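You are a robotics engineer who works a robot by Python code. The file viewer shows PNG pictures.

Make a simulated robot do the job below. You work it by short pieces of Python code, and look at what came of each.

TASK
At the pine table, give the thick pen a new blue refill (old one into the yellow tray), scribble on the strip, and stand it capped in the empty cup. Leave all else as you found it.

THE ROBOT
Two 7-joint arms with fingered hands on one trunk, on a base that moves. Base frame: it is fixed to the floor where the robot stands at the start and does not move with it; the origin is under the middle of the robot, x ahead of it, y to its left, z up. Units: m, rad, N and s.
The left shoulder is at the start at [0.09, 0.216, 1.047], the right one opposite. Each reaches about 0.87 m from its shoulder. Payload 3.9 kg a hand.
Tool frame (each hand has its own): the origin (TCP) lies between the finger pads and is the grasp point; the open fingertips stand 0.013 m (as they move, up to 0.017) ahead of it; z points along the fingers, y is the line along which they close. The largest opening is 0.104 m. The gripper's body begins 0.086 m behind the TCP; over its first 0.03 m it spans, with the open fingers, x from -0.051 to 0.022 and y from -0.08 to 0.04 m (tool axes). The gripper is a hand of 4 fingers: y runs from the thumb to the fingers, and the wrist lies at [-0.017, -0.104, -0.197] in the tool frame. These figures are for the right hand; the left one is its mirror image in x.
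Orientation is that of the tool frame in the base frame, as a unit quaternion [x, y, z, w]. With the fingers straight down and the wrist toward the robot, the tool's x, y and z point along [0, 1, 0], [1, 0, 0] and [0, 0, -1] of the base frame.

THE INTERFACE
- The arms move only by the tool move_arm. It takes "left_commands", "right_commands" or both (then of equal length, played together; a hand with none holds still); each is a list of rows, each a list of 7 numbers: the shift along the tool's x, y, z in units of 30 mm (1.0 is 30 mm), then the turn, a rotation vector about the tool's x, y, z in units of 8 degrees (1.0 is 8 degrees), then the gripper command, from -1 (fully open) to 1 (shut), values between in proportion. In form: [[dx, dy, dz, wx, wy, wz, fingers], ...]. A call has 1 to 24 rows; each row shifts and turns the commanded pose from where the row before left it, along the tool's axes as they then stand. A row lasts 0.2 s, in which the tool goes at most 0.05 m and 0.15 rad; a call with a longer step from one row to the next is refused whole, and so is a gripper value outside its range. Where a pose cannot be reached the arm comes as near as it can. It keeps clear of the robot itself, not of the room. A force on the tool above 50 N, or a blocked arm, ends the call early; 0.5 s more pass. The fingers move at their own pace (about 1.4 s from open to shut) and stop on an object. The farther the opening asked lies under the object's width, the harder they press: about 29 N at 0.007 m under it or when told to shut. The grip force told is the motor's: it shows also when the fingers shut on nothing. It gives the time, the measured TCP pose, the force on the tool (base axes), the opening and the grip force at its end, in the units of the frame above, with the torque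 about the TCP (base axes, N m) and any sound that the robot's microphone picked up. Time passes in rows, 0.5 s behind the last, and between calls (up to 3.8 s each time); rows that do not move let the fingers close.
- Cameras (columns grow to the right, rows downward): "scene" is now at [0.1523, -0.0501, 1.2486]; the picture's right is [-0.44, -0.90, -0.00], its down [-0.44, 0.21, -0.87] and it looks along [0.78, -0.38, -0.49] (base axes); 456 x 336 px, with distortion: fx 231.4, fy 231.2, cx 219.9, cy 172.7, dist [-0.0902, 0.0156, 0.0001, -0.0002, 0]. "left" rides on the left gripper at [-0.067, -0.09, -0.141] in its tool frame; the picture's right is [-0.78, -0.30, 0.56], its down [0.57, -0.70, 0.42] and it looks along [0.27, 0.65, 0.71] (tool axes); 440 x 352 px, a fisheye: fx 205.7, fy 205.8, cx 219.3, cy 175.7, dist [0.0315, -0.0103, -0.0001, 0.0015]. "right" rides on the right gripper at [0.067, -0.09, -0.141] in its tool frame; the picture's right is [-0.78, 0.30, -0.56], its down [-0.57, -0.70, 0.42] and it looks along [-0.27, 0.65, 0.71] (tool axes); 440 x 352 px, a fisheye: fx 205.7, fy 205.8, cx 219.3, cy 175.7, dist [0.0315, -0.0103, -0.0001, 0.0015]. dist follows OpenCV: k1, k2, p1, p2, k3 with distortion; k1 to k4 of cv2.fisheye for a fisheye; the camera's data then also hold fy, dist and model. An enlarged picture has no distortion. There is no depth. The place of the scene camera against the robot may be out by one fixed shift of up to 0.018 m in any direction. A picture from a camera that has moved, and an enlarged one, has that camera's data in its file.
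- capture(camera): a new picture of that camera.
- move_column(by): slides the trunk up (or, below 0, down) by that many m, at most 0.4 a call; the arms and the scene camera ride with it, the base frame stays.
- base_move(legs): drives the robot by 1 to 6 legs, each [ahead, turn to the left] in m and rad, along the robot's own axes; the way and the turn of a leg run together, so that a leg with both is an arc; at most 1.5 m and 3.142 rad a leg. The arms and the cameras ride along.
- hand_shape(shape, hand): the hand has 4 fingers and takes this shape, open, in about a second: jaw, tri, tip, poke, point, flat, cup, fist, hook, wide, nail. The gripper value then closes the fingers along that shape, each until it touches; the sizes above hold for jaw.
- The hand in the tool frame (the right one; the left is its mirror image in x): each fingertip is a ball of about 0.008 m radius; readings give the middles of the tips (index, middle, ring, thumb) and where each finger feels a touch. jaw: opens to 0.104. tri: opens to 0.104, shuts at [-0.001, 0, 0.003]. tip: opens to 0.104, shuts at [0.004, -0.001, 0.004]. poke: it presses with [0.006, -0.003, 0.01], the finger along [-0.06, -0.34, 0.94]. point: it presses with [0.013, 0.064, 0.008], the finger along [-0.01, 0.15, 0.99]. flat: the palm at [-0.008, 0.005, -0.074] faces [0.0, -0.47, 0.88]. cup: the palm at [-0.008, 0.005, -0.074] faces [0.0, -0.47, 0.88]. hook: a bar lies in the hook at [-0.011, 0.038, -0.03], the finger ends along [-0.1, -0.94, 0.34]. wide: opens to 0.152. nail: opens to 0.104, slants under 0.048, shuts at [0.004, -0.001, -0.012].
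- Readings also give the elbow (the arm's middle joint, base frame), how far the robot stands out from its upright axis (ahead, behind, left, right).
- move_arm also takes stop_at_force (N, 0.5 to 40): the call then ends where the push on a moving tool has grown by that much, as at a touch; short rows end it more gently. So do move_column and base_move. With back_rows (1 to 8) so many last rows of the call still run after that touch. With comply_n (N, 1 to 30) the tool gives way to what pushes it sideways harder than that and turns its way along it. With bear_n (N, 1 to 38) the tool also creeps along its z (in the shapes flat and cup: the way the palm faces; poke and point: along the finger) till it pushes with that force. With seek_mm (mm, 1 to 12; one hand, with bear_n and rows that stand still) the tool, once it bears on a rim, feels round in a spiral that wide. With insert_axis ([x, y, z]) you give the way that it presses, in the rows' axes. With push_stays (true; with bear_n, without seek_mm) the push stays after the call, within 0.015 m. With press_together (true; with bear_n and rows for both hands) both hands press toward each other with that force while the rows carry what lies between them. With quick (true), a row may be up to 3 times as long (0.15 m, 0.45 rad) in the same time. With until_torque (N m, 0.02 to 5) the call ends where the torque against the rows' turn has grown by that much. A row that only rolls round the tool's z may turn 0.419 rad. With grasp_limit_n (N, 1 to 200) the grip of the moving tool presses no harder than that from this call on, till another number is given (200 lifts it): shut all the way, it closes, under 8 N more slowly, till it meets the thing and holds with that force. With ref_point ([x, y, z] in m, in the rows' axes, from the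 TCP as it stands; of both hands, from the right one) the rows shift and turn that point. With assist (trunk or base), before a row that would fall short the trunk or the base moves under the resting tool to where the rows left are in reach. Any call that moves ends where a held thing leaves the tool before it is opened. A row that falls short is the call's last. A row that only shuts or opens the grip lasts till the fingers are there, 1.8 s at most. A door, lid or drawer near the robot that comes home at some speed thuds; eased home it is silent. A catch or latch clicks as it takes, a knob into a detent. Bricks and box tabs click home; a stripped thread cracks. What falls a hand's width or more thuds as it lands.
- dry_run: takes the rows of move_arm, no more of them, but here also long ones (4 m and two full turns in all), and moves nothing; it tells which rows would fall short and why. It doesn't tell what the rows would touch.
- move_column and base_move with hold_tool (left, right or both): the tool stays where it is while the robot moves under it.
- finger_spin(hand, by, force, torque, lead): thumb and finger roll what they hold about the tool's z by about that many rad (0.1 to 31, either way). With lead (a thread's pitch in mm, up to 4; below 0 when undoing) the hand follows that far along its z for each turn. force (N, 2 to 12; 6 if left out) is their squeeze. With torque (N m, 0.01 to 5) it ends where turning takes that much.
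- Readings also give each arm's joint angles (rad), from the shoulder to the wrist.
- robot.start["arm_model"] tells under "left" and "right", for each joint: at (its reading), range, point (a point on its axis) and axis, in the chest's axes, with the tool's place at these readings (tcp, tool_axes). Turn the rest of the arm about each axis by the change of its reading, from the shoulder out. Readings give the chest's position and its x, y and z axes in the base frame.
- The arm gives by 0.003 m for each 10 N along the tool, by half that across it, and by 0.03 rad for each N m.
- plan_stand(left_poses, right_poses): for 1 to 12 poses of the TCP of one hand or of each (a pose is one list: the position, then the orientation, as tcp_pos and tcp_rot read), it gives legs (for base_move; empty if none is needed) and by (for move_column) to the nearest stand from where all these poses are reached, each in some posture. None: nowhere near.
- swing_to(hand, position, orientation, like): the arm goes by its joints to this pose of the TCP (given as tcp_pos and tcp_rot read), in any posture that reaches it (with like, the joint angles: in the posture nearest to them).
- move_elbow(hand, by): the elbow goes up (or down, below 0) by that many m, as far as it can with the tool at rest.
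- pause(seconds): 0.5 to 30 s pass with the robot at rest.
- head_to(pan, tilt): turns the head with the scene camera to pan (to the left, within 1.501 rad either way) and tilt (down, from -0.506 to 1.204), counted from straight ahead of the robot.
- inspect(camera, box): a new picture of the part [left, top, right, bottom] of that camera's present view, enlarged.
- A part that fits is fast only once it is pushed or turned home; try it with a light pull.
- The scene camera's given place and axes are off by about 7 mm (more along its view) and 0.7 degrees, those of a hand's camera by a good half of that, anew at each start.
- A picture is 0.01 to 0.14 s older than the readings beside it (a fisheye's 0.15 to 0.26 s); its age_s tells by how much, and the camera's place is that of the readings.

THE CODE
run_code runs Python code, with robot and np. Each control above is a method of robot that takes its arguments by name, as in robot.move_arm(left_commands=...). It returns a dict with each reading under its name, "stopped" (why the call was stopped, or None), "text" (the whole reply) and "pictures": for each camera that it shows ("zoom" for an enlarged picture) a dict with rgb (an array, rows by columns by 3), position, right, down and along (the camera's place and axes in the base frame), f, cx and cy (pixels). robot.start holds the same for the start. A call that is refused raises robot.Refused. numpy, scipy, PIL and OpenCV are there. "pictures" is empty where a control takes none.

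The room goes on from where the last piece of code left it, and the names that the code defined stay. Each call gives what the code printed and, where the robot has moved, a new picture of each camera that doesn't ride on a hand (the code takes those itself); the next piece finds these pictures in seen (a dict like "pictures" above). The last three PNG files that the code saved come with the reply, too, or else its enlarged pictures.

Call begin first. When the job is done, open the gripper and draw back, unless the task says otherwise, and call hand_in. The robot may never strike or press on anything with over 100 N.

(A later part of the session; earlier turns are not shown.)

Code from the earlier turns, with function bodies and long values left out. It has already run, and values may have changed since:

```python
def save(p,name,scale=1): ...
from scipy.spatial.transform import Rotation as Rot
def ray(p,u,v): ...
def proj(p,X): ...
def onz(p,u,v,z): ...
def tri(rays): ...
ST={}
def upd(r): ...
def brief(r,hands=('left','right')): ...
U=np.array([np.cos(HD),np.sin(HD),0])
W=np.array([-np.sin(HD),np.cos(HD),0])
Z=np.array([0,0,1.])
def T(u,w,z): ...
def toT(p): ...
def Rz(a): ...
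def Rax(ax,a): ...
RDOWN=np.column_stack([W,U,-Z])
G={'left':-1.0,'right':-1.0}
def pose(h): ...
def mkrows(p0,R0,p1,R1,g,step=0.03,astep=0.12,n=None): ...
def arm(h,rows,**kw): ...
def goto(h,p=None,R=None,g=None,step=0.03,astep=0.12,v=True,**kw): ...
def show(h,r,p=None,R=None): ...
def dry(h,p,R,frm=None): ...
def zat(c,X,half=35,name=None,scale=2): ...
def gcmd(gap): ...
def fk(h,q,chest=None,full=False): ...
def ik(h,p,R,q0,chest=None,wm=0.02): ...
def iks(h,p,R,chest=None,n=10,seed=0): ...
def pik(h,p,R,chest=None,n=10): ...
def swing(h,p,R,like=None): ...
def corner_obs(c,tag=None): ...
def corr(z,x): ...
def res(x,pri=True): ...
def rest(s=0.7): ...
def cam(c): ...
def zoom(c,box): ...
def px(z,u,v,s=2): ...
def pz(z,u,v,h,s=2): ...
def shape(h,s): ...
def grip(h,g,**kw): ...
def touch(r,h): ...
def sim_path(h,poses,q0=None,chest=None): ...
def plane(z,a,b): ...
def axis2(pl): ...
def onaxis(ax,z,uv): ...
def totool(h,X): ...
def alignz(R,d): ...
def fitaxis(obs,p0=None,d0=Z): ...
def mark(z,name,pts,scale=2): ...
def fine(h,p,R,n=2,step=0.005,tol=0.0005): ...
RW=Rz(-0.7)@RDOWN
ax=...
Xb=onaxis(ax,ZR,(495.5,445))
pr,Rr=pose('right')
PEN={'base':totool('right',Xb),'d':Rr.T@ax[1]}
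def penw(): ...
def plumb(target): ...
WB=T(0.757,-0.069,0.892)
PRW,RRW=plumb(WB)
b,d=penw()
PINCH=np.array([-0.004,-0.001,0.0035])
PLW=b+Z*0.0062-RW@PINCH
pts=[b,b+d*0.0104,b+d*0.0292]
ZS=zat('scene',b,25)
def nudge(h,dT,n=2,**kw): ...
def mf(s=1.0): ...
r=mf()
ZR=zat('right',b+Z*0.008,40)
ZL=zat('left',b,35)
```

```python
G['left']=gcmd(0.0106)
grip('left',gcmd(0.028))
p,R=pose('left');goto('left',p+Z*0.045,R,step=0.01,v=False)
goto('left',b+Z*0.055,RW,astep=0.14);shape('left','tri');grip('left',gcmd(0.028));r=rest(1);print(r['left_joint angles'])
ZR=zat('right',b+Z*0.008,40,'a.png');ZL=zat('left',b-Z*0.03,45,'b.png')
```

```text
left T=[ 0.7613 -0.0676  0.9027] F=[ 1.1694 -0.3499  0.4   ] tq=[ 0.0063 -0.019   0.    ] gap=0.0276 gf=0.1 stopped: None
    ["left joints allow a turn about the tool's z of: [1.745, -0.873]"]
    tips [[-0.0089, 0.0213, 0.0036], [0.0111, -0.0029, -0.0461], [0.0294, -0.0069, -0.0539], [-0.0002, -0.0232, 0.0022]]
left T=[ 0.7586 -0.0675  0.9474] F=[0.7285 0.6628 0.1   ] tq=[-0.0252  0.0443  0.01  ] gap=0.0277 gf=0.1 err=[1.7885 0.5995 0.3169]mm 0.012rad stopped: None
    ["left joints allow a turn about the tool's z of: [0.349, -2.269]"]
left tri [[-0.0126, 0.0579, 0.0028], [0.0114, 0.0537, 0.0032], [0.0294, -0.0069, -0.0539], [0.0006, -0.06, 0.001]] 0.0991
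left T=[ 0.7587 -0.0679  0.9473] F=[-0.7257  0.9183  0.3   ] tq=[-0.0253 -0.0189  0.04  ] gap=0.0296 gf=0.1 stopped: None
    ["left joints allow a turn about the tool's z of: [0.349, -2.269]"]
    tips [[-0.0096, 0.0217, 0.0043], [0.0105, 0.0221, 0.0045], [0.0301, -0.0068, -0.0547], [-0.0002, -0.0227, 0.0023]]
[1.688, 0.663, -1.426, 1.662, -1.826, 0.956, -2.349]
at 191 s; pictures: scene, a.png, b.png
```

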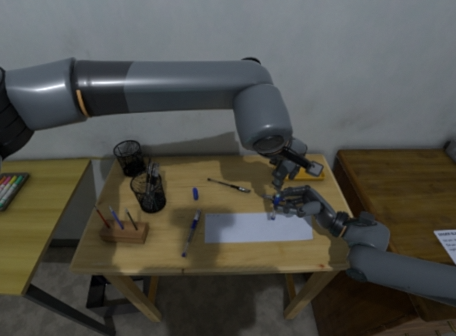

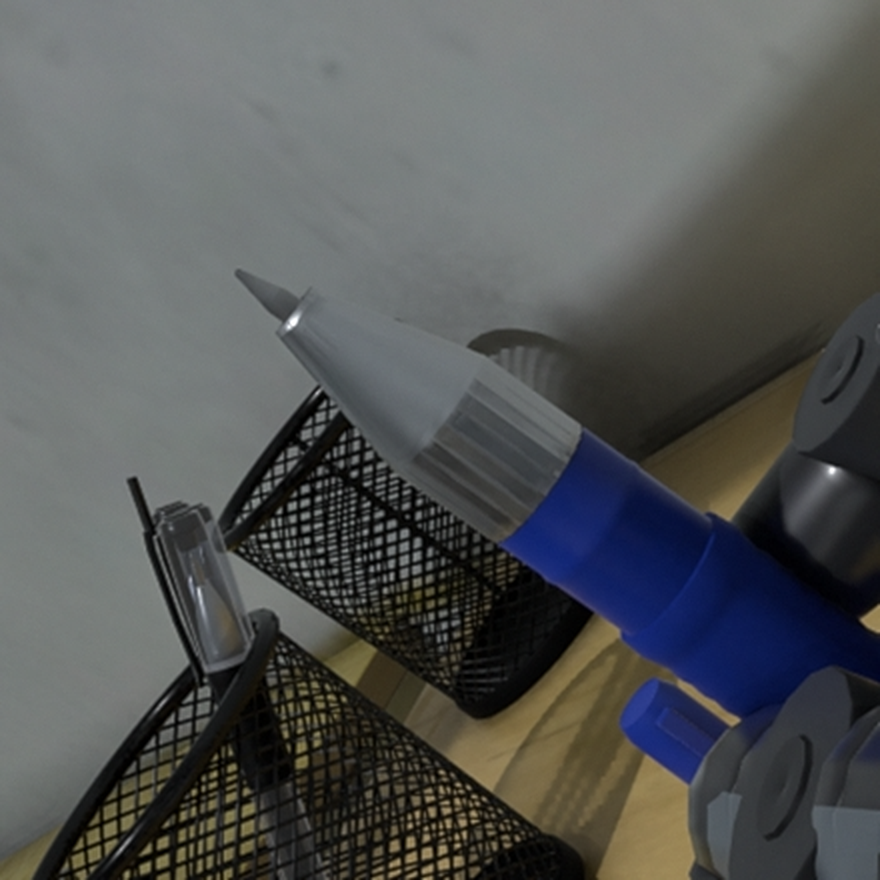

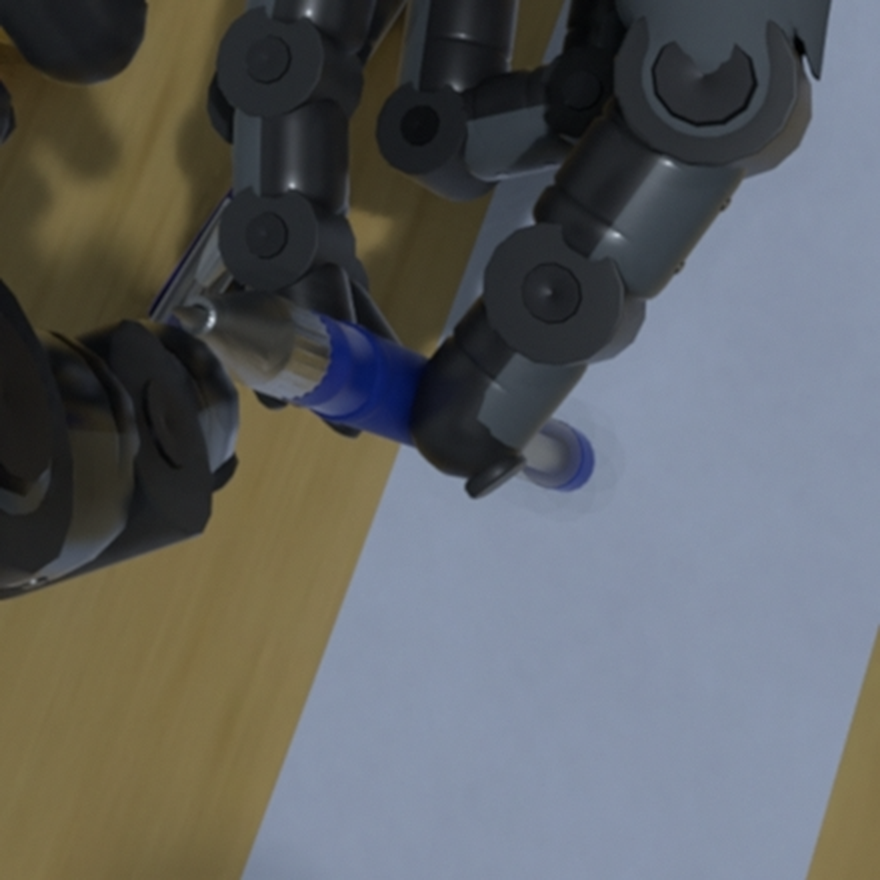

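```python
def setpen(ax,Xb):
    PEN['base']=totool('right',Xb);PEN['d']=pose('right')[1].T@ax[1];print('PEN',PEN,'at x=0:',PEN['base']-PEN['d']*PEN['base'][0]/PEN['d'][0])
ax=fitaxis([(ZR,(237,272),1),(ZR,(541,485.5),1),(ZR,(665.5,574),1),(ZL,(199,317),1),(ZL,(303,357),1),(ZL,(560,455),1)])
print(PEN)
setpen(ax,onaxis(ax,ZR,(541,485.5)))
for nm,z,uv in(('tip',ZR,(237,272)),('conetop',ZR,(294,311)),('bandbase',ZR,(541,485.5)),('step',ZR,(665.5,574))):
    X=onaxis(ax,z,uv);print(nm,toT(X),totool('right',X))
print(ST['right_fingertips'],ST['right_finger_gap'])
```

```text
axis [ 0.7586 -0.0679  0.86  ] [-0.0217  0.0387  0.999 ] res mm [ 0.01 -0.03  0.02 -0.01  0.02 -0.  ]
{'base': array([ 0.0325, -0.0037,  0.0013]), 'd': array([ 0.9979,  0.0329, -0.0553])}
PEN {'base': array([ 0.0326, -0.0026,  0.0027]), 'd': array([ 0.9996,  0.0145, -0.0223])} at x=0: [ 0.     -0.0031  0.0034]
tip [ 0.7572 -0.0655  0.9214] [ 0.0618 -0.0022  0.0021]
conetop [ 0.7573 -0.0657  0.9162] [ 0.0565 -0.0023  0.0022]
bandbase [ 0.7579 -0.0666  0.8922] [ 0.0326 -0.0026  0.0027]
step [ 0.7581 -0.0671  0.8794] [ 0.0197 -0.0028  0.003 ]
[[0.0071, 0.0083, 0.004], [-0.0116, 0.008, 0.004], [-0.0303, -0.0045, -0.064], [0.0005, -0.0153, 0.0027]] 0.0028
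at 191 s; pictures: none, as the robot has not moved
```

```python
PRW,RRW=plumb(WB)
goto('right',PRW,RRW,step=0.003,astep=0.02,v=False);fine('right',PRW,RRW,n=1)
b,d=penw();print(toT(b),toT(d))
TRI=np.array([0.0012,0.0018,0.003])
PLW=b+Z*0.0066-RW@TRI
goto('left',PLW+Z*0.03,RW,step=0.01,v=False);fine('left',PLW,RW,step=0.006)
r=arm('left',[[0,0,0,0,0,0,1.0]],grasp_limit_n=7);r=mf(1.5);print(r['left_fingertips'])
pts=[b,b+d*0.0104,b+d*0.0292]
ZR=zat('right',b+Z*0.008,40);ZL=zat('left',b,35)
mark(ZR,'a.png',pts);mark(ZL,'b.png',pts)
```

```text
right T=[ 0.7608 -0.0718  0.8592] F=[ 0.2842 -0.2219 -0.6   ] tq=[ 0.0031 -0.0095  0.    ] gap=0.0028 gf=19.9 err=[ 0.6837  0.6117 -0.3523]mm 0.004rad stopped: None
    ['right_touch: [[0.0064, 0.0026, 0.0051], [-0.0111, 0.0017, 0.0046], -, [-0.0003, -0.0104, 0.0034]]']
[ 0.7577 -0.0684  0.8917] [ 0.0009 -0.0001  1.    ]
left T=[ 0.7535 -0.0682  0.9017] F=[-0.1578  0.1584  0.    ] tq=[ 0.0063 -0.019  -0.01  ] gap=0.0296 gf=0.0 err=[-2.0337 -0.0697  0.4491]mm 0.012rad stopped: None
meanF L [ 0.6986 -0.1372  0.62  ] R [-0.7964  0.2734 -0.46  ] L [ 0.7537 -0.0683  0.9017] R [ 0.7609 -0.0717  0.86  ] gaps 0.0034 0.0035 gf 4.8 20.5
    ['left_touch: [[-0.003, 0.0028, 0.0042], [0.0068, 0.0028, 0.0049], -, [-0.0004, -0.0044, 0.0014]]'] ['right_touch: [[0.0065, 0.002, 0.0045], [-0.0106, 0.0023, 0.004], -, [-0.0001, -0.0099, 0.0031]]']
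[[-0.007, 0.0082, 0.0038], [0.0108, 0.0071, 0.0046], [0.0304, -0.0057, -0.063], [-0.0008, -0.0123, 0.0031]]
at 201 s; pictures: scene, a.png, b.png
```

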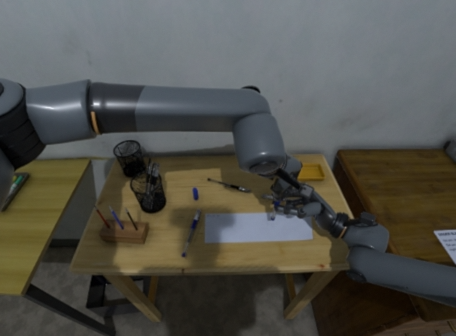

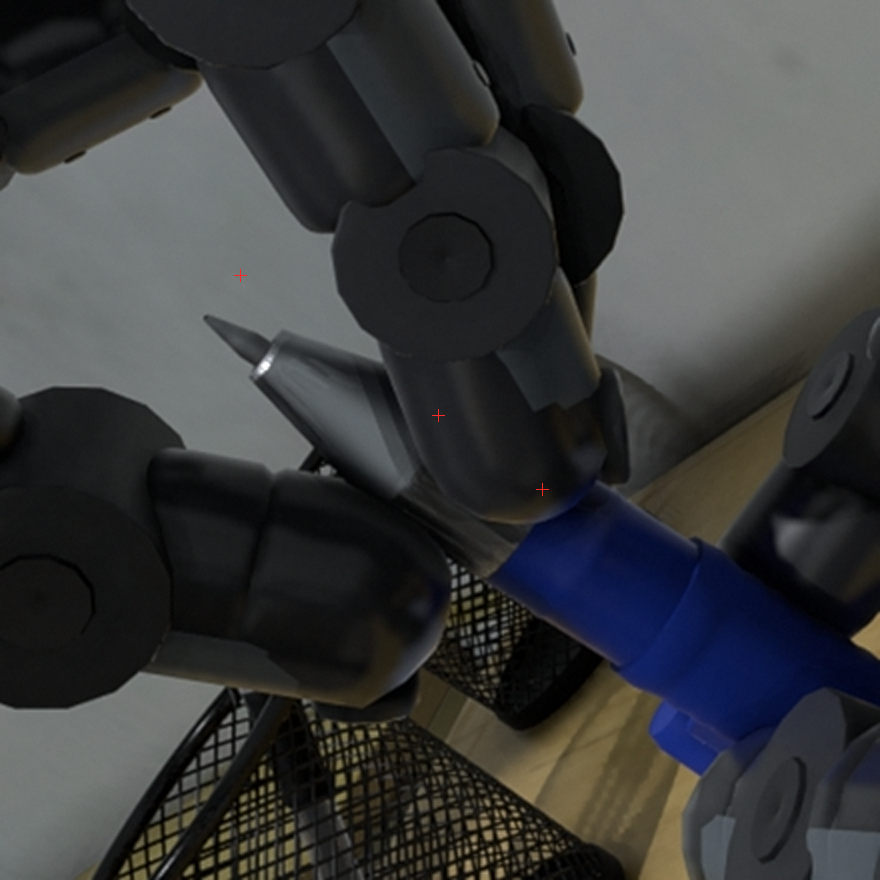

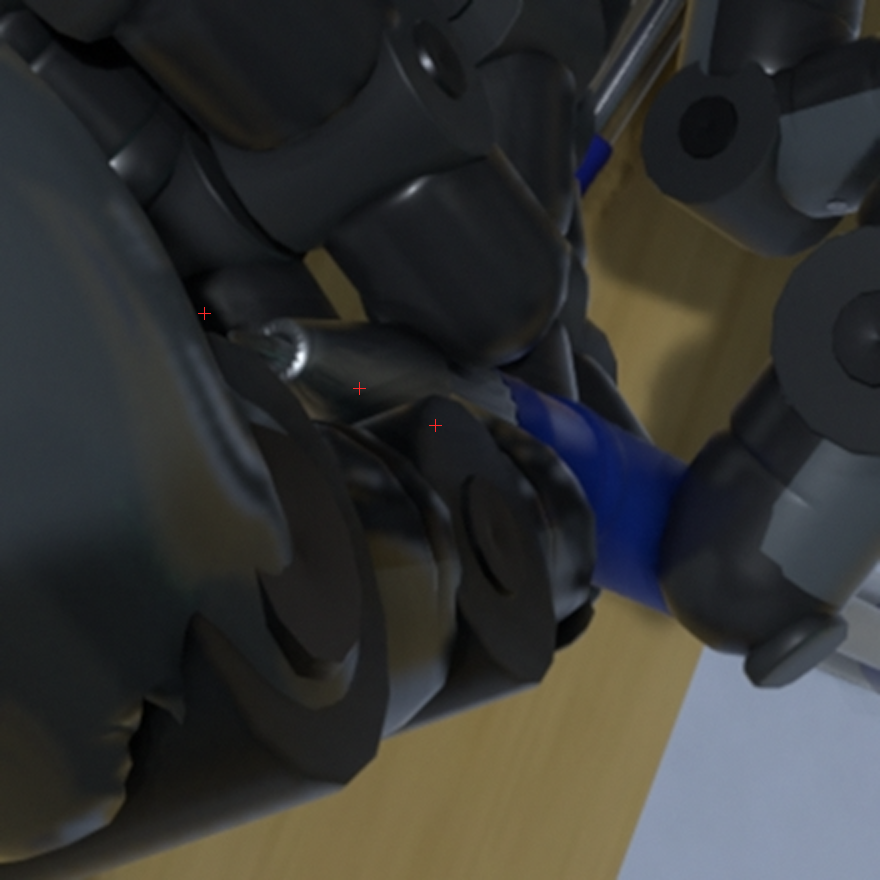

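```python
def fine(h,p,R,n=4,step=0.005,tol=0.0006,gain=0.55,v=True):
    r=goto(h,p,R,step=step,v=False);r=rest(0.5)
    for i in range(n):
        p0,R0=pose(h)
        if np.linalg.norm(p0-p)<tol: break
        rv=Rot.from_matrix(R0.T@R).as_rotvec()*0.4
        arm(h,[[*map(float,R0.T@(p-p0)*gain/0.03),*map(float,rv/np.radians(8)),G[h]]]);r=rest(0.5)
    if v: show(h,r,p,R)
    return r
TRI=np.array([0.0016,0.0002,0.003])
nudge('left',(0.0025,-0.0005,0.0));r=mf(1.5)
ZR=zat('right',b+Z*0.008,40);mark(ZR,'a.png',pts)
r=arm('left',[[0,0,0,0,0,0,1.0]],grasp_limit_n=10);r=mf(1.5)
def turn(ang,lead=0.0,per=0.1,**kw):
    n=int(np.ceil(abs(ang)/per))
    row=[0,0,float(-lead*ang/(2*np.pi)/n/0.03),0,0,float(-ang/n/np.radians(8)),G['left']]
    r=arm('left',[row]*n,ref_point=[float(x) for x in TRI],**kw);return r
for i in range(3):
    r=turn(0.4,0.0008);show('left',r);show('right',r)
r=mf()
ZR=zat('right',b+Z*0.008,40);ZL=zat('left',b,35)
mark(ZR,'b.png',pts);mark(ZL,'c.png',pts)
```

```text
meanF L [-0.2685  0.1428  0.57  ] R [ 0.4678 -0.1083 -0.74  ] L [ 0.7563 -0.068   0.9016] R [ 0.761  -0.0718  0.86  ] gaps 0.0034 0.0029 gf 4.4 19.7
    ['left_touch: [[-0.0031, 0.0041, 0.0039], [0.0067, 0.0031, 0.004], -, [-0.0005, -0.0058, 0.002]]'] ['right_touch: [[0.0075, 0.0021, 0.0037], [-0.0112, 0.0019, 0.004], -, [0.0004, -0.0107, 0.0036]]']
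meanF L [-0.3857  0.0829  0.72  ] R [ 0.4425 -0.1273 -0.65  ] L [ 0.7563 -0.068   0.9015] R [ 0.7611 -0.0716  0.8601] gaps 0.0033 0.0029 gf 10.1 19.7
    ['left_touch: [[-0.0027, 0.005, 0.0044], [0.0066, 0.0033, 0.0045], -, [0.0005, -0.0046, 0.0017]]'] ['right_touch: [[0.0066, 0.0015, 0.0042], [-0.0112, 0.0025, 0.0038], -, [0.0001, -0.0099, 0.0027]]']
left T=[ 0.7572 -0.0688  0.9006] F=[-0.6628  0.7285  0.6   ] tq=[ 0.0253 -0.0127 -0.02  ] gap=0.0006 gf=7.1 stopped: None
    ["left joints allow a turn about the tool's z of: [0.698, -1.92]", 'left_touch: [[-0.0025, 0.0034, 0.0042], [0.0055, 0.0044, 0.004], -, [0.0022, -0.0049, 0.0028]]']
right T=[ 0.761  -0.0719  0.86  ] F=[ 0.2522 -0.4432 -1.7   ] tq=[-0.0126  0.038   0.04  ] gap=0.0028 gf=19.5 stopped: None
    ["left joints allow a turn about the tool's z of: [0.698, -1.92]", 'right_touch: [[0.008, 0.0029, 0.0045], [-0.0108, 0.0021, 0.0037], -, [-0.0006, -0.0092, 0.0035]]']
left T=[ 0.7573 -0.0697  0.902 ] F=[ 0.3477 -0.0955  0.2   ] tq=[-0.0316  0.0001 -0.04  ] gap=0.0034 gf=9.3 stopped: None
    ["left joints allow a turn about the tool's z of: [1.047, -1.571]", 'left_touch: [[-0.0028, 0.0026, 0.003], [0.0072, 0.0045, 0.0044], -, [0.0016, -0.0053, 0.0014]]']
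right T=[ 0.7608 -0.0718  0.86  ] F=[-0.2522  0.4432  0.6   ] tq=[0.0127 0.0253 0.05  ] gap=0.0028 gf=20.0 stopped: None
    ["left joints allow a turn about the tool's z of: [1.047, -1.571]", 'right_touch: [[0.0083, 0.0027, 0.0034], [-0.0114, 0.0019, 0.004], -, [-0.0007, -0.0098, 0.004]]']
left T=[ 0.7588 -0.0701  0.9022] F=[-0.5055  0.2539  0.6   ] tq=[ 0.0126 -0.038   0.    ] gap=0.0026 gf=10.3 stopped: None
    ["left joints allow a turn about the tool's z of: [1.571, -1.047]", 'left_touch: [[-0.0015, 0.0011, 0.0006], [0.0087, 0.0049, 0.0056], -, [0.001, -0.0039, 0.0027]]']
right T=[ 0.7608 -0.0719  0.8601] F=[-0.2864 -1.0431  0.    ] tq=[-0.0284  0.0222  0.09  ] gap=0.0028 gf=19.9 stopped: None
    ["left joints allow a turn about the tool's z of: [1.571, -1.047]", 'right_touch: [[0.0076, 0.0037, 0.0039], [-0.0112, 0.0024, 0.0031], -, [0.0, -0.0101, 0.0042]]']
meanF L [ 0.3031 -0.2472  0.15  ] R [-0.6768 -0.0241 -0.44  ] L [ 0.7588 -0.0699  0.9024] R [ 0.7609 -0.0717  0.8599] gaps 0.0009 0.0028 gf 10.0 19.0
    ['left_touch: [[-0.0008, -0.0008, 0.0011], [0.0086, 0.0047, 0.0045], -, [0.0014, -0.004, 0.0034]]'] ['right_touch: [[0.0068, 0.0028, 0.0045], [-0.0112, 0.0022, 0.0045], -, [-0.0009, -0.0101, 0.0047]]']
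at 210 s; pictures: scene, a.png, b.png, c.png
```

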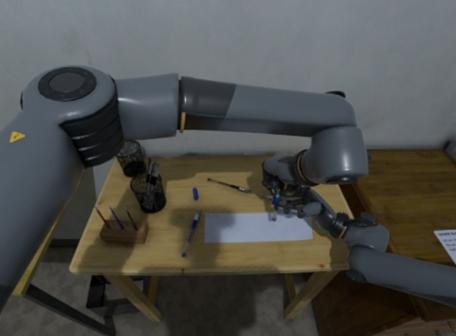

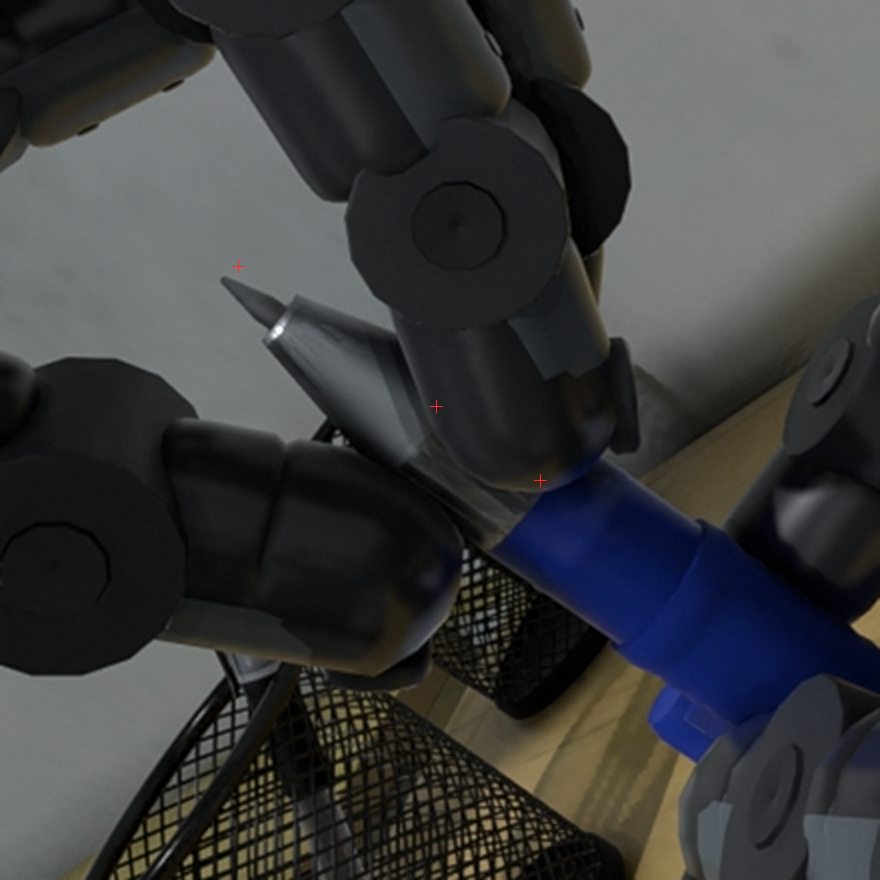

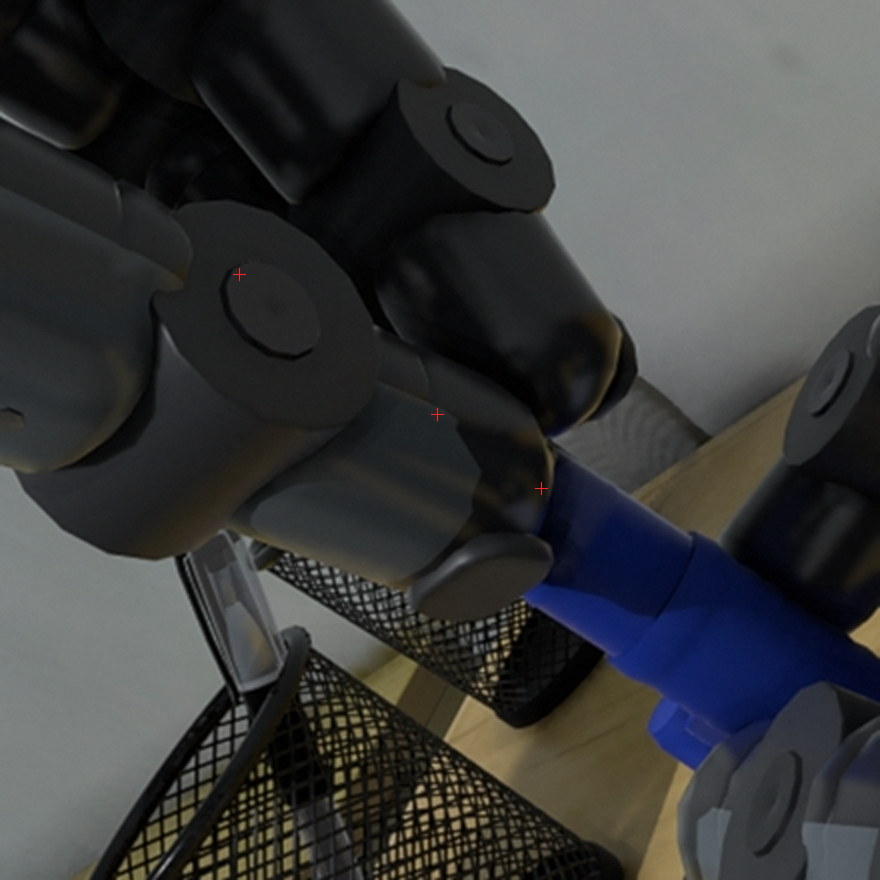

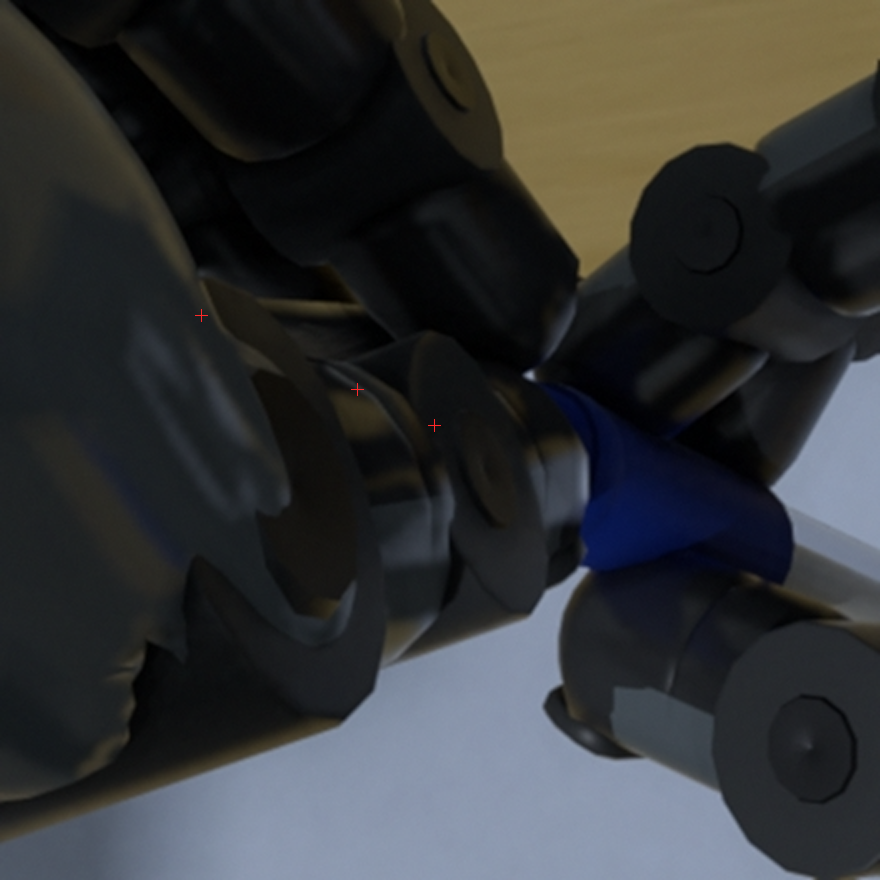

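```python
def mtq(n=12):
    a=[];c=[]
    for i in range(n):
        r=rest(0.5);a.append(toT(np.array(r['left_torque'])));c.append(toT(np.array(r['right_torque'])))
    print('tq L',np.mean(a,0),'R',np.mean(c,0),'+-',np.std(a)/np.sqrt(n),'tipsL',r['left_fingertips'],'gap',r['left_finger_gap'],r['left_grip_force']);return r
r=mtq();print(touch(r,'left'),touch(r,'right'),r['right_fingertips'])
grip('left',gcmd(0.026));r=mtq();print(touch(r,'right'),r['right_fingertips'])
def back(yaw):
    p,R=pose('left');b,d=penw();R2=Rz(yaw)@RDOWN
    c=p+R@TRI
    cur=np.arctan2(R[:,1]@W,R[:,1]@U);return turn(yaw-cur,per=0.14)
back(-0.7);rest()
ZR=zat('right',b+Z*0.004,22,'a.png');ZL=zat('left',b,35,'b.png')
```

```text
tq L [ 0.0147 -0.01   -0.0117] R [-0.0248  0.0032  0.0275] +- 0.006839066833045743 tipsL [[-0.0074, 0.0041, 0.0036], [0.0112, 0.0093, 0.0051], [0.0302, -0.0037, -0.0642], [0.0003, -0.0095, 0.002]] gap 0.0032 9.8
['left_touch: [[-0.0008, 0.0006, -0.0005], [0.0079, 0.0048, 0.0059], -, [0.002, -0.0037, 0.0013]]'] ['right_touch: [[0.0071, 0.0031, 0.0035], [-0.0112, 0.0024, 0.0044], -, [0.001, -0.0101, 0.0024]]'] [[0.007, 0.0082, 0.0041], [-0.0117, 0.0078, 0.0043], [-0.0303, -0.0045, -0.064], [0.0, -0.0156, 0.0032]]
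left T=[ 0.7587 -0.0698  0.9021] F=[ 0.3482  0.2208 -1.7   ] tq=[0.0064 0.0443 0.02  ] gap=0.0255 gf=0.1 stopped: None
    ["left joints allow a turn about the tool's z of: [1.571, -1.047]"]
    tips [[-0.0091, 0.0208, 0.0045], [0.0112, 0.0207, 0.0038], [0.0297, -0.0067, -0.055], [0.0003, -0.0222, 0.0033]]
tq L [ 0.0058  0.001  -0.01  ] R [-0.0095  0.0021 -0.0008] +- 0.005477255299196095 tipsL [[-0.0091, 0.0208, 0.0045], [0.0112, 0.0207, 0.0038], [0.0298, -0.0068, -0.054], [0.0003, -0.0222, 0.0033]] gap 0.0255 0.1
['right_touch: [[0.0073, 0.003, 0.0043], [-0.0108, 0.0026, 0.0037], -, [-0.0001, -0.0102, 0.0034]]'] [[0.0062, 0.0088, 0.0038], [-0.0117, 0.0078, 0.0043], [-0.0303, -0.0045, -0.064], [0.001, -0.0148, 0.0028]]
at 227 s; pictures: scene, a.png, b.png
```

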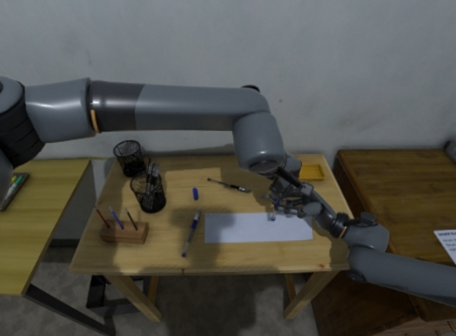

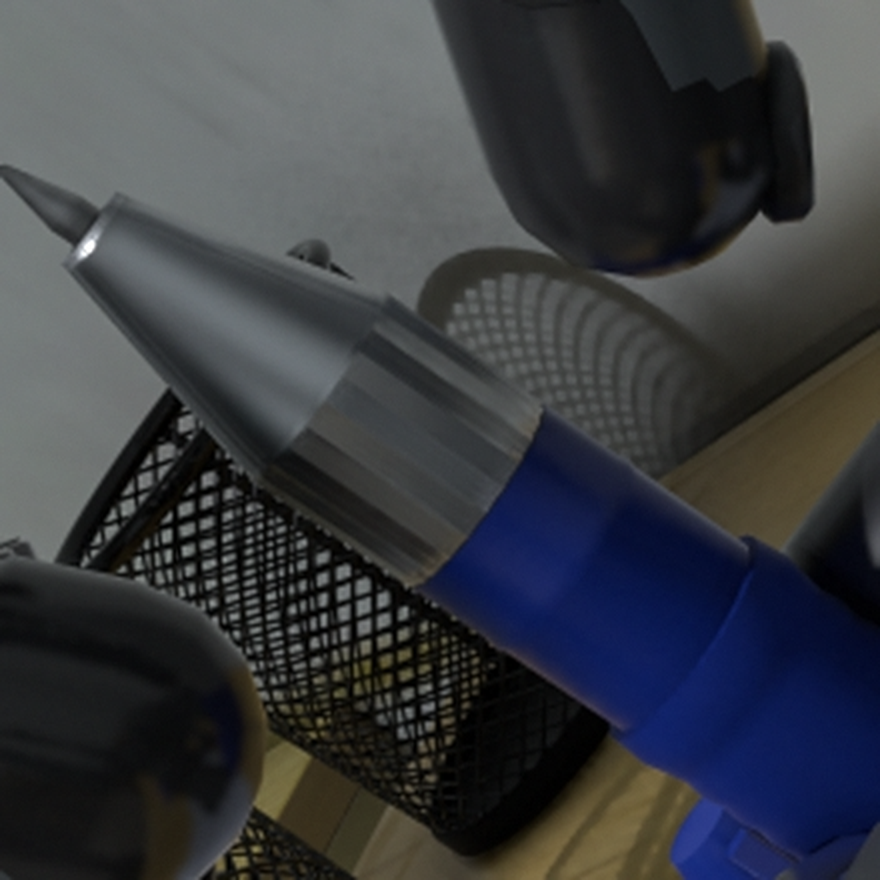

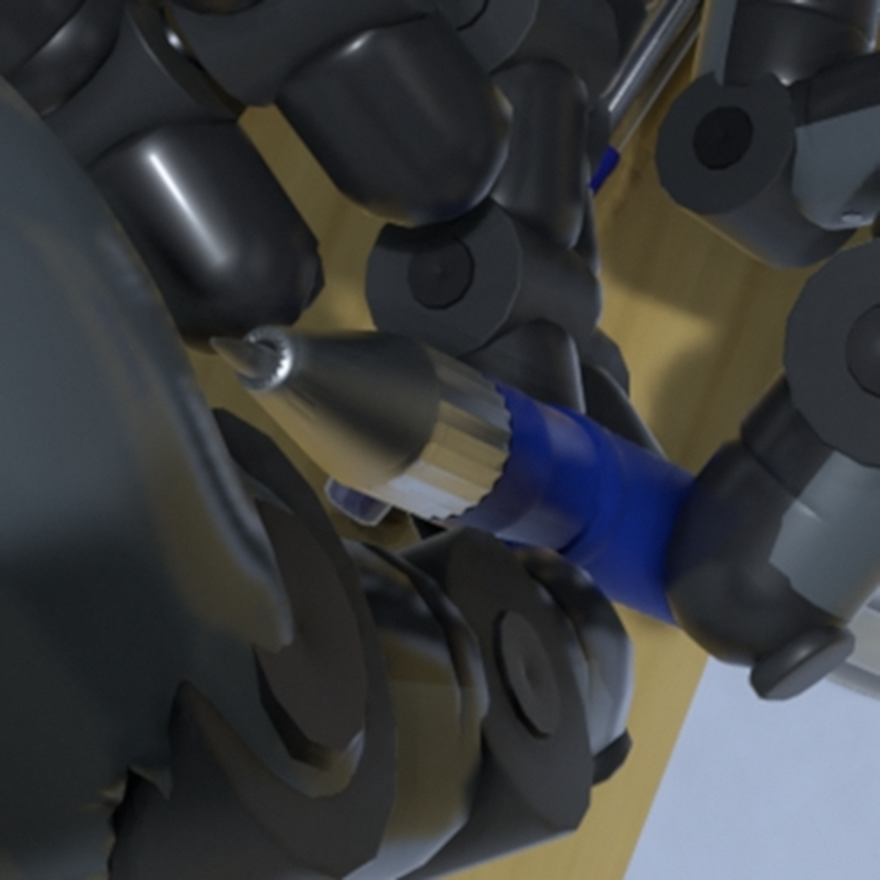

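```python
CONE=pose('left')[0]+pose('left')[1]@TRI;print(toT(CONE),toT(b))
CC=T(0.7572,-0.0680,0.8985)
def stroke(ang,force,lead=0.0008,y0=-0.7,dz=0.0,parts=2):
    R=Rz(y0)@RDOWN
    fine('left',CC+Z*dz-R@TRI,R,v=False,n=3,tol=0.0008)
    r=arm('left',[[0,0,0,0,0,0,1.0]],grasp_limit_n=force);r=rest(0.8)
    s=f"closed gap {r['left_finger_gap']} gf {r['left_grip_force']} F {toT(np.array(r['left_mean force'])-np.array(r['right_mean force']))/2} "
    for i in range(parts):
        r=turn(ang/parts,lead)
        s+=f"| tq {(r['left_torque'][2]-r['right_torque'][2])/2:.3f} gap {r['left_finger_gap']} gf {r['left_grip_force']} "
        if 'heard' in r['text'] or r['stopped']: s+=str([l for l in r['text'].split('\n') if 'heard' in l])+str(r['stopped'])
    r=rest(0.8);s+=f"F {toT(np.array(r['left_mean force'])-np.array(r['right_mean force']))/2} Rgap {r['right_finger_gap']} {r['right_grip_force']}"
    print(s);print('    ',touch(r,'left'),touch(r,'right'));return r
def letgo(y0=-0.7):
    arm('left',[[0,0,0,0,0,0,gcmd(0.024)]]);back(y0)
for k in range(3):
    stroke(1.4,14);letgo()
rest()
ZR=zat('right',b+Z*0.008,26,'a.png');ZL=zat('left',b,35,'b.png')
```

```text
[ 0.7589 -0.0661  0.8987] [ 0.7577 -0.0684  0.8917]
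closed gap 0.0019 gf 9.8 F [-0.1544  0.2912 -0.23  ] | tq -0.035 gap 0.002 gf 11.0 | tq -0.050 gap 0.0034 gf 12.8 F [ 0.9487 -0.0175  0.04  ] Rgap 0.0033 19.9
     ['left_touch: [[-0.0008, 0.0019, 0.0029], [0.0068, 0.0079, 0.0039], -, [0.0005, -0.0021, 0.0026]]'] ['right_touch: [[0.0079, 0.0026, 0.0033], [-0.0115, 0.0027, 0.0042], -, [0.0004, -0.009, 0.004]]']
closed gap 0.002 gf 13.3 F [-1.1012  0.5095 -0.01  ] | tq -0.015 gap 0.004 gf 14.3 | tq 0.000 gap 0.0016 gf 14.6 F [-0.6973 -0.9317 -0.13  ] Rgap 0.0031 20.4
     ['left_touch: [[-0.0031, 0.005, 0.0072], [0.006, 0.0104, 0.0046], -, [0.0016, 0.0011, 0.0018]]'] ['right_touch: [[0.0076, 0.0041, 0.004], [-0.0113, 0.0018, 0.0024], -, [-0.0002, -0.0093, 0.0043]]']
closed gap 0.0029 gf 10.4 F [-0.1494  0.4351 -0.01  ] | tq -0.040 gap 0.0022 gf 7.4 | tq -0.030 gap 0.0 gf 6.6 F [ 1.7513 -0.3256  0.69  ] Rgap 0.0032 20.1
     ['left_touch: [-, [0.0094, 0.001, 0.0059], -, [0.0029, -0.0075, 0.0083]]'] ['right_touch: [[0.007, 0.0015, 0.0034], [-0.0127, 0.0042, 0.0035], -, [-0.0001, -0.0104, 0.004]]']
at 272 s; pictures: scene, a.png, b.png
```

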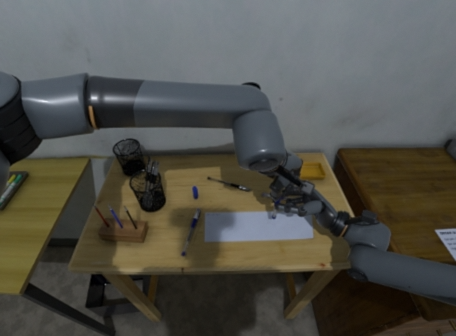

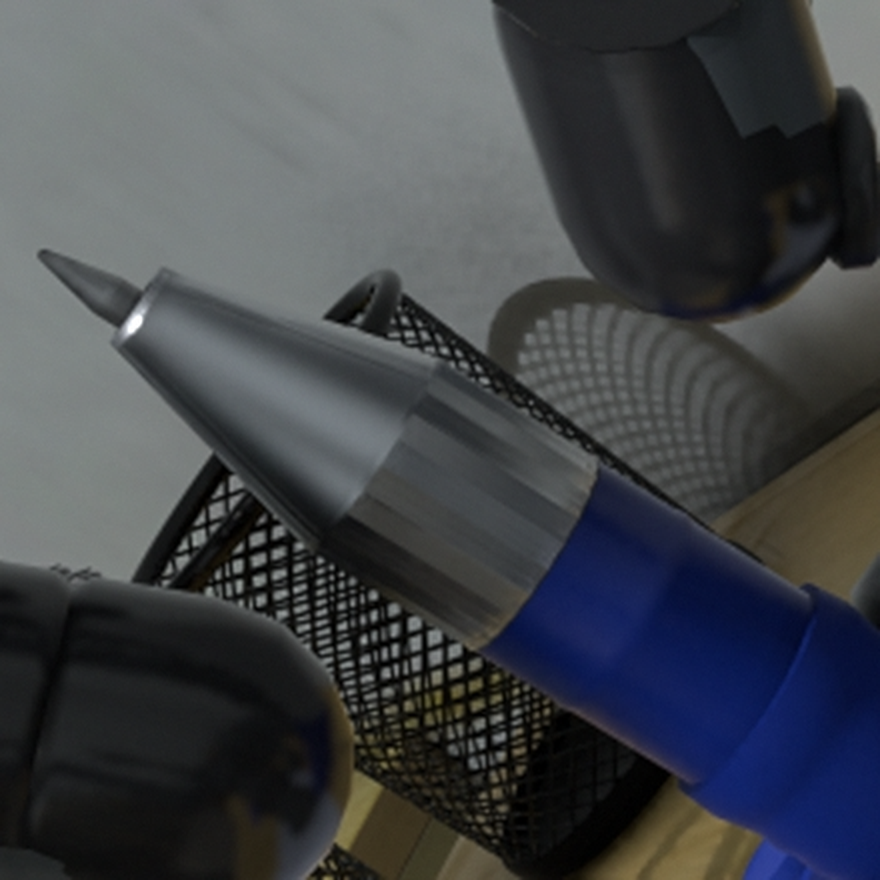

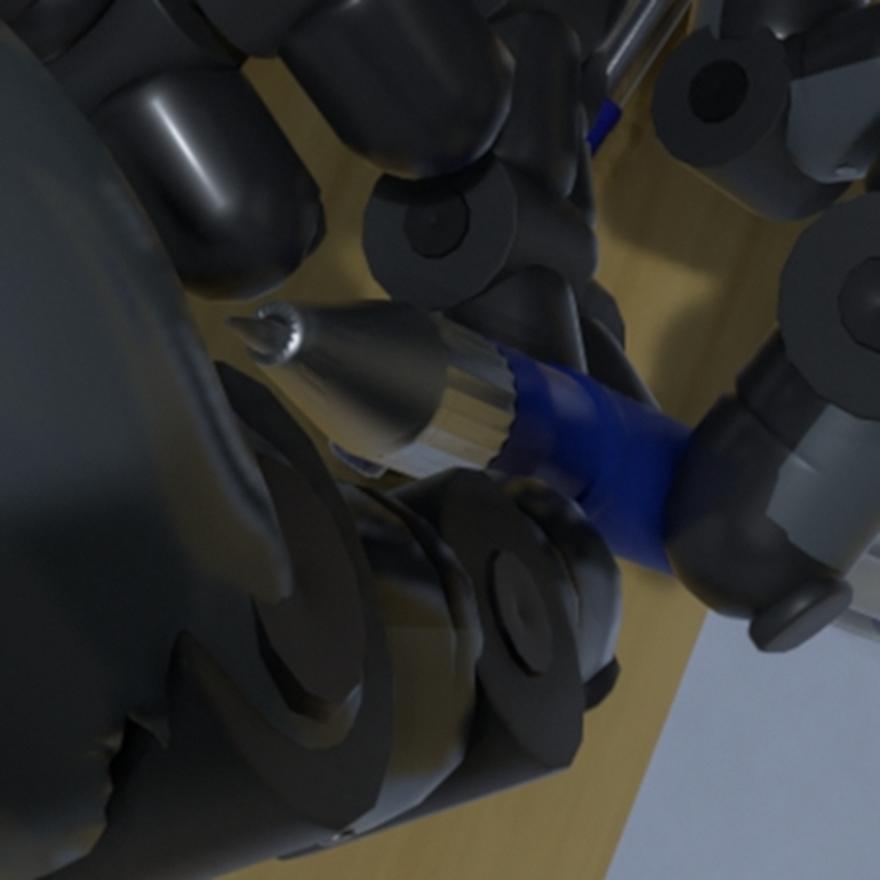

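```python
ax=fitaxis([(ZR,(40,253),1),(ZR,(540,556),1),(ZR,(744.5,686.5),1),(ZL,(226,320),1),(ZL,(470,412),1)]);
Xs={}
for nm,z,uv in(('tip',ZR,(40,253)),('conetop',ZR,(139,307)),('bandbase',ZR,(540,556)),('step',ZR,(744.5,686.5))):
    X=onaxis(ax,z,uv);Xs[nm]=X;print(nm,toT(X),totool('right',X))
print(np.linalg.norm(Xs['bandbase']-Xs['step']),np.linalg.norm(Xs['tip']-Xs['conetop']))
grip('left',gcmd(0.03))
p,R=pose('left');goto('left',p+Z*0.045,R,step=0.01,v=False);shape('left','tip');grip('left',gcmd(0.026));rest(1)
ZR=zat('right',b+Z*0.008,36,'a.png');ZL=zat('left',b-Z*0.03,45,'b.png')
```

```text
axis [ 0.7546 -0.0714  0.86  ] [-0.0346  0.0554  0.9979] res mm [ 0.04 -0.13  0.09  0.   -0.  ]
tip [ 0.7525 -0.0679  0.9212] [ 0.0613 -0.0076  0.0024]
conetop [ 0.7526 -0.0682  0.9159] [ 0.056  -0.0075  0.0023]
bandbase [ 0.7535 -0.0695  0.8925] [ 0.0326 -0.0071  0.0015]
step [ 0.7539 -0.0702  0.8799] [ 0.0199 -0.0068  0.001 ]
0.012713014056758096 0.005334626979335432
left T=[ 0.7566 -0.07    0.9012] F=[-0.4106  0.2853 -0.4   ] tq=[-0.0348  0.0095  0.01  ] gap=0.0309 gf=0.1 stopped: None
    ["left joints allow a turn about the tool's z of: [0.349, -2.269]"]
    tips [[-0.0095, 0.0236, 0.004], [0.0109, 0.0231, 0.0037], [0.0303, -0.007, -0.0536], [-0.0003, -0.0242, 0.0029]]
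left tip [[-0.0117, 0.0546, 0.0044], [0.0108, -0.003, -0.0423], [0.0303, -0.007, -0.0536], [0.0001, -0.0602, 0.001]] 0.0946
left T=[ 0.7562 -0.0699  0.948 ] F=[ 0.1264 -0.0635  0.    ] tq=[ 0.0127  0.0253 -0.03  ] gap=0.0275 gf=0.0 stopped: None
    ["left joints allow a turn about the tool's z of: [0.349, -2.269]"]
    tips [[-0.0091, 0.0198, 0.0034], [0.0104, -0.0031, -0.0467], [0.0303, -0.007, -0.0536], [-0.0003, -0.0216, 0.0027]]
at 278 s; pictures: scene, a.png, b.png
```

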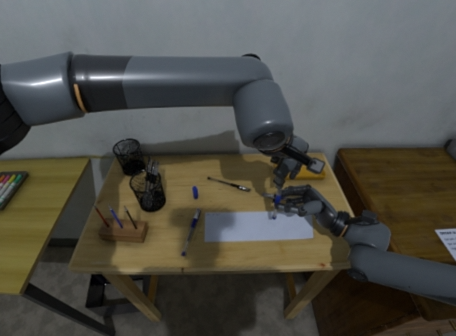

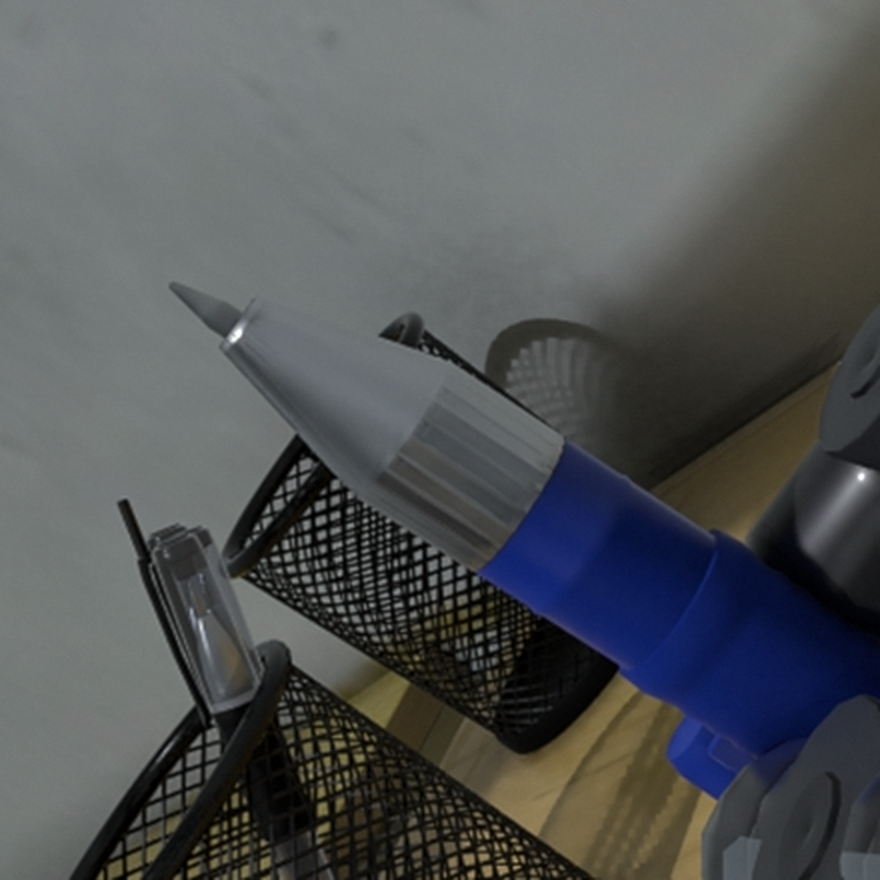

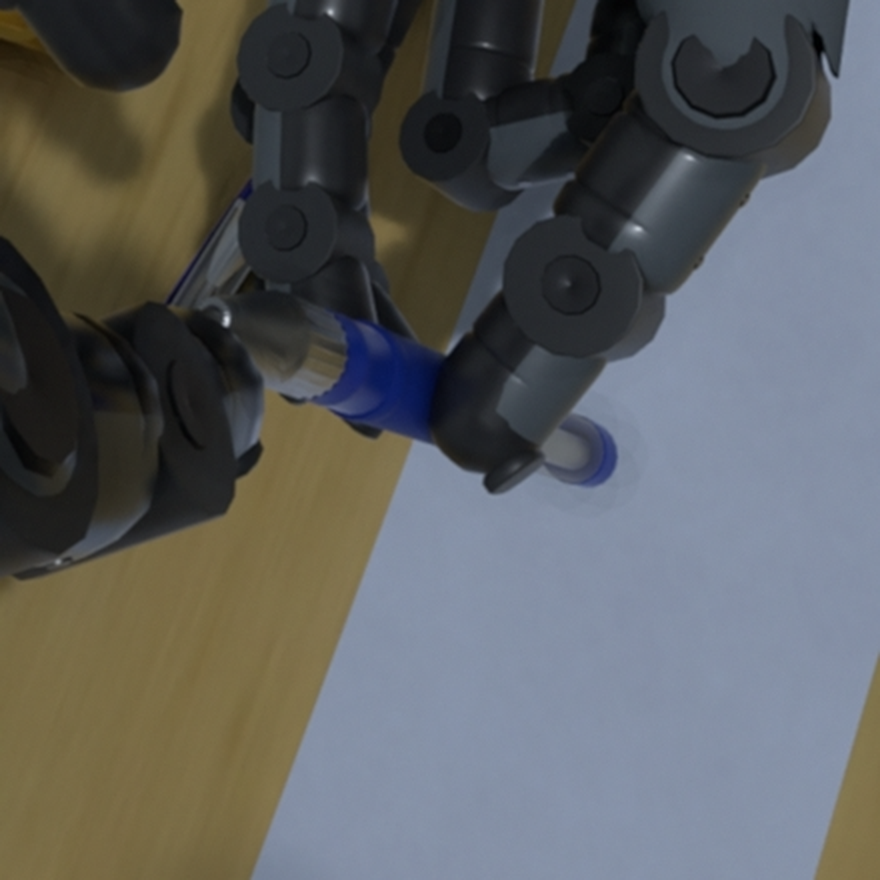

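```python
ax=fitaxis([(ZR,(171,285),1),(ZR,(522.5,506.5),1),(ZR,(667,600),1),(ZL,(216,314),1),(ZL,(320,356),1),(ZL,(583,451),1)])
setpen(ax,onaxis(ax,ZR,(522.5,506.5)))
r=arm('right',[[0,0,0,0,0,0,1.0]],grasp_limit_n=26);r=rest(1);show('right',r)
PRW,RRW=plumb(WB)
goto('right',PRW,RRW,step=0.003,astep=0.02,v=False);fine('right',PRW,RRW,n=2)
b,d=penw();print(toT(b),toT(d))
TIP=np.array([-0.0032,-0.0022,0.004])
PLW=b+Z*0.0055-RW@TIP
goto('left',PLW+Z*0.03,RW,step=0.01,v=False);fine('left',PLW,RW,step=0.006)
pts=[b,b+d*0.0104,b+d*0.0292]
ZL=zat('left',b,35);mark(ZL,'a.png',pts)
r=arm('left',[[0,0,0,0,0,0,1.0]],grasp_limit_n=7);r=mf(1.5);print(r['left_fingertips'])
r=arm('left',[[0,0,0,0,0,0,1.0]],grasp_limit_n=20);r=mf(2);print(r['left_fingertips'])
ZR=zat('right',b+Z*0.008,36);ZL=zat('left',b,35)
mark(ZR,'b.png',pts);mark(ZL,'c.png',pts)
```

```text
axis [ 0.7558 -0.07    0.86  ] [-0.0241  0.0474  0.9986] res mm [ 0.02 -0.07  0.04 -0.17  0.22 -0.05]
PEN {'base': array([ 0.0327, -0.0055,  0.0025]), 'd': array([ 0.9996, -0.0101,  0.0255])} at x=0: [ 0.     -0.0052  0.0017]
right T=[ 0.761  -0.0717  0.8601] F=[-0.3449  1.6766 -0.5   ] tq=[0.0158 0.0158 0.    ] gap=0.0027 gf=25.7 stopped: None
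    ['right_touch: [[0.0072, 0.0029, 0.0043], [-0.0104, 0.0022, 0.0038], -, [-0.0004, -0.009, 0.0031]]']
right T=[ 0.7613 -0.0703  0.8597] F=[0.2539 0.5055 0.2   ] tq=[-0.0063  0.019   0.    ] gap=0.0027 gf=25.8 err=[-0.9269  0.3366  0.5305]mm 0.007rad stopped: None
    ['right_touch: [[0.0067, 0.0027, 0.0039], [-0.0115, 0.0032, 0.004], -, [0.0001, -0.0083, 0.0027]]']
[ 0.7563 -0.0686  0.8926] [0.007  0.0009 1.    ]
left T=[ 0.76   -0.0666  0.9015] F=[-0.665  -0.5364  0.    ] tq=[-0.0221  0.0348 -0.02  ] gap=0.027 gf=0.1 err=[-0.0155  0.9985 -0.5645]mm 0.005rad stopped: None
meanF L [-1.3981 -0.1999  0.11  ] R [ 1.4328  0.1904 -0.11  ] L [ 0.7596 -0.0669  0.9022] R [ 0.7615 -0.0702  0.8597] gaps 0.0037 0.0026 gf 3.3 26.6
    ['left_touch: [[-0.0019, 0.0017, 0.0036], -, -, [0.0005, -0.0062, 0.0029]]'] ['right_touch: [[0.0081, 0.0038, 0.004], [-0.0112, 0.0036, 0.0038], -, [-0.0006, -0.009, 0.0031]]']
[[-0.0068, 0.005, 0.004], [0.0108, -0.0022, -0.0546], [0.03, -0.0052, -0.0634], [0.0008, -0.0122, 0.0027]]
meanF L [-4.0042  1.37   -0.14  ] R [ 4.1185 -1.1108 -0.08  ] L [ 0.7591 -0.0668  0.9021] R [ 0.7635 -0.0719  0.8592] gaps 0.0 0.0028 gf 19.6 26.1
    [] ['right_touch: [[0.0076, 0.0065, 0.0041], [-0.0095, 0.0019, 0.004], -, [0.0013, -0.0083, 0.0033]]']
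[[-0.0067, -0.0046, -0.0012], [0.0108, -0.002, -0.0574], [0.03, -0.0046, -0.0648], [0.0029, -0.0018, -0.0005]]
at 295 s; pictures: scene, a.png, b.png, c.png
```

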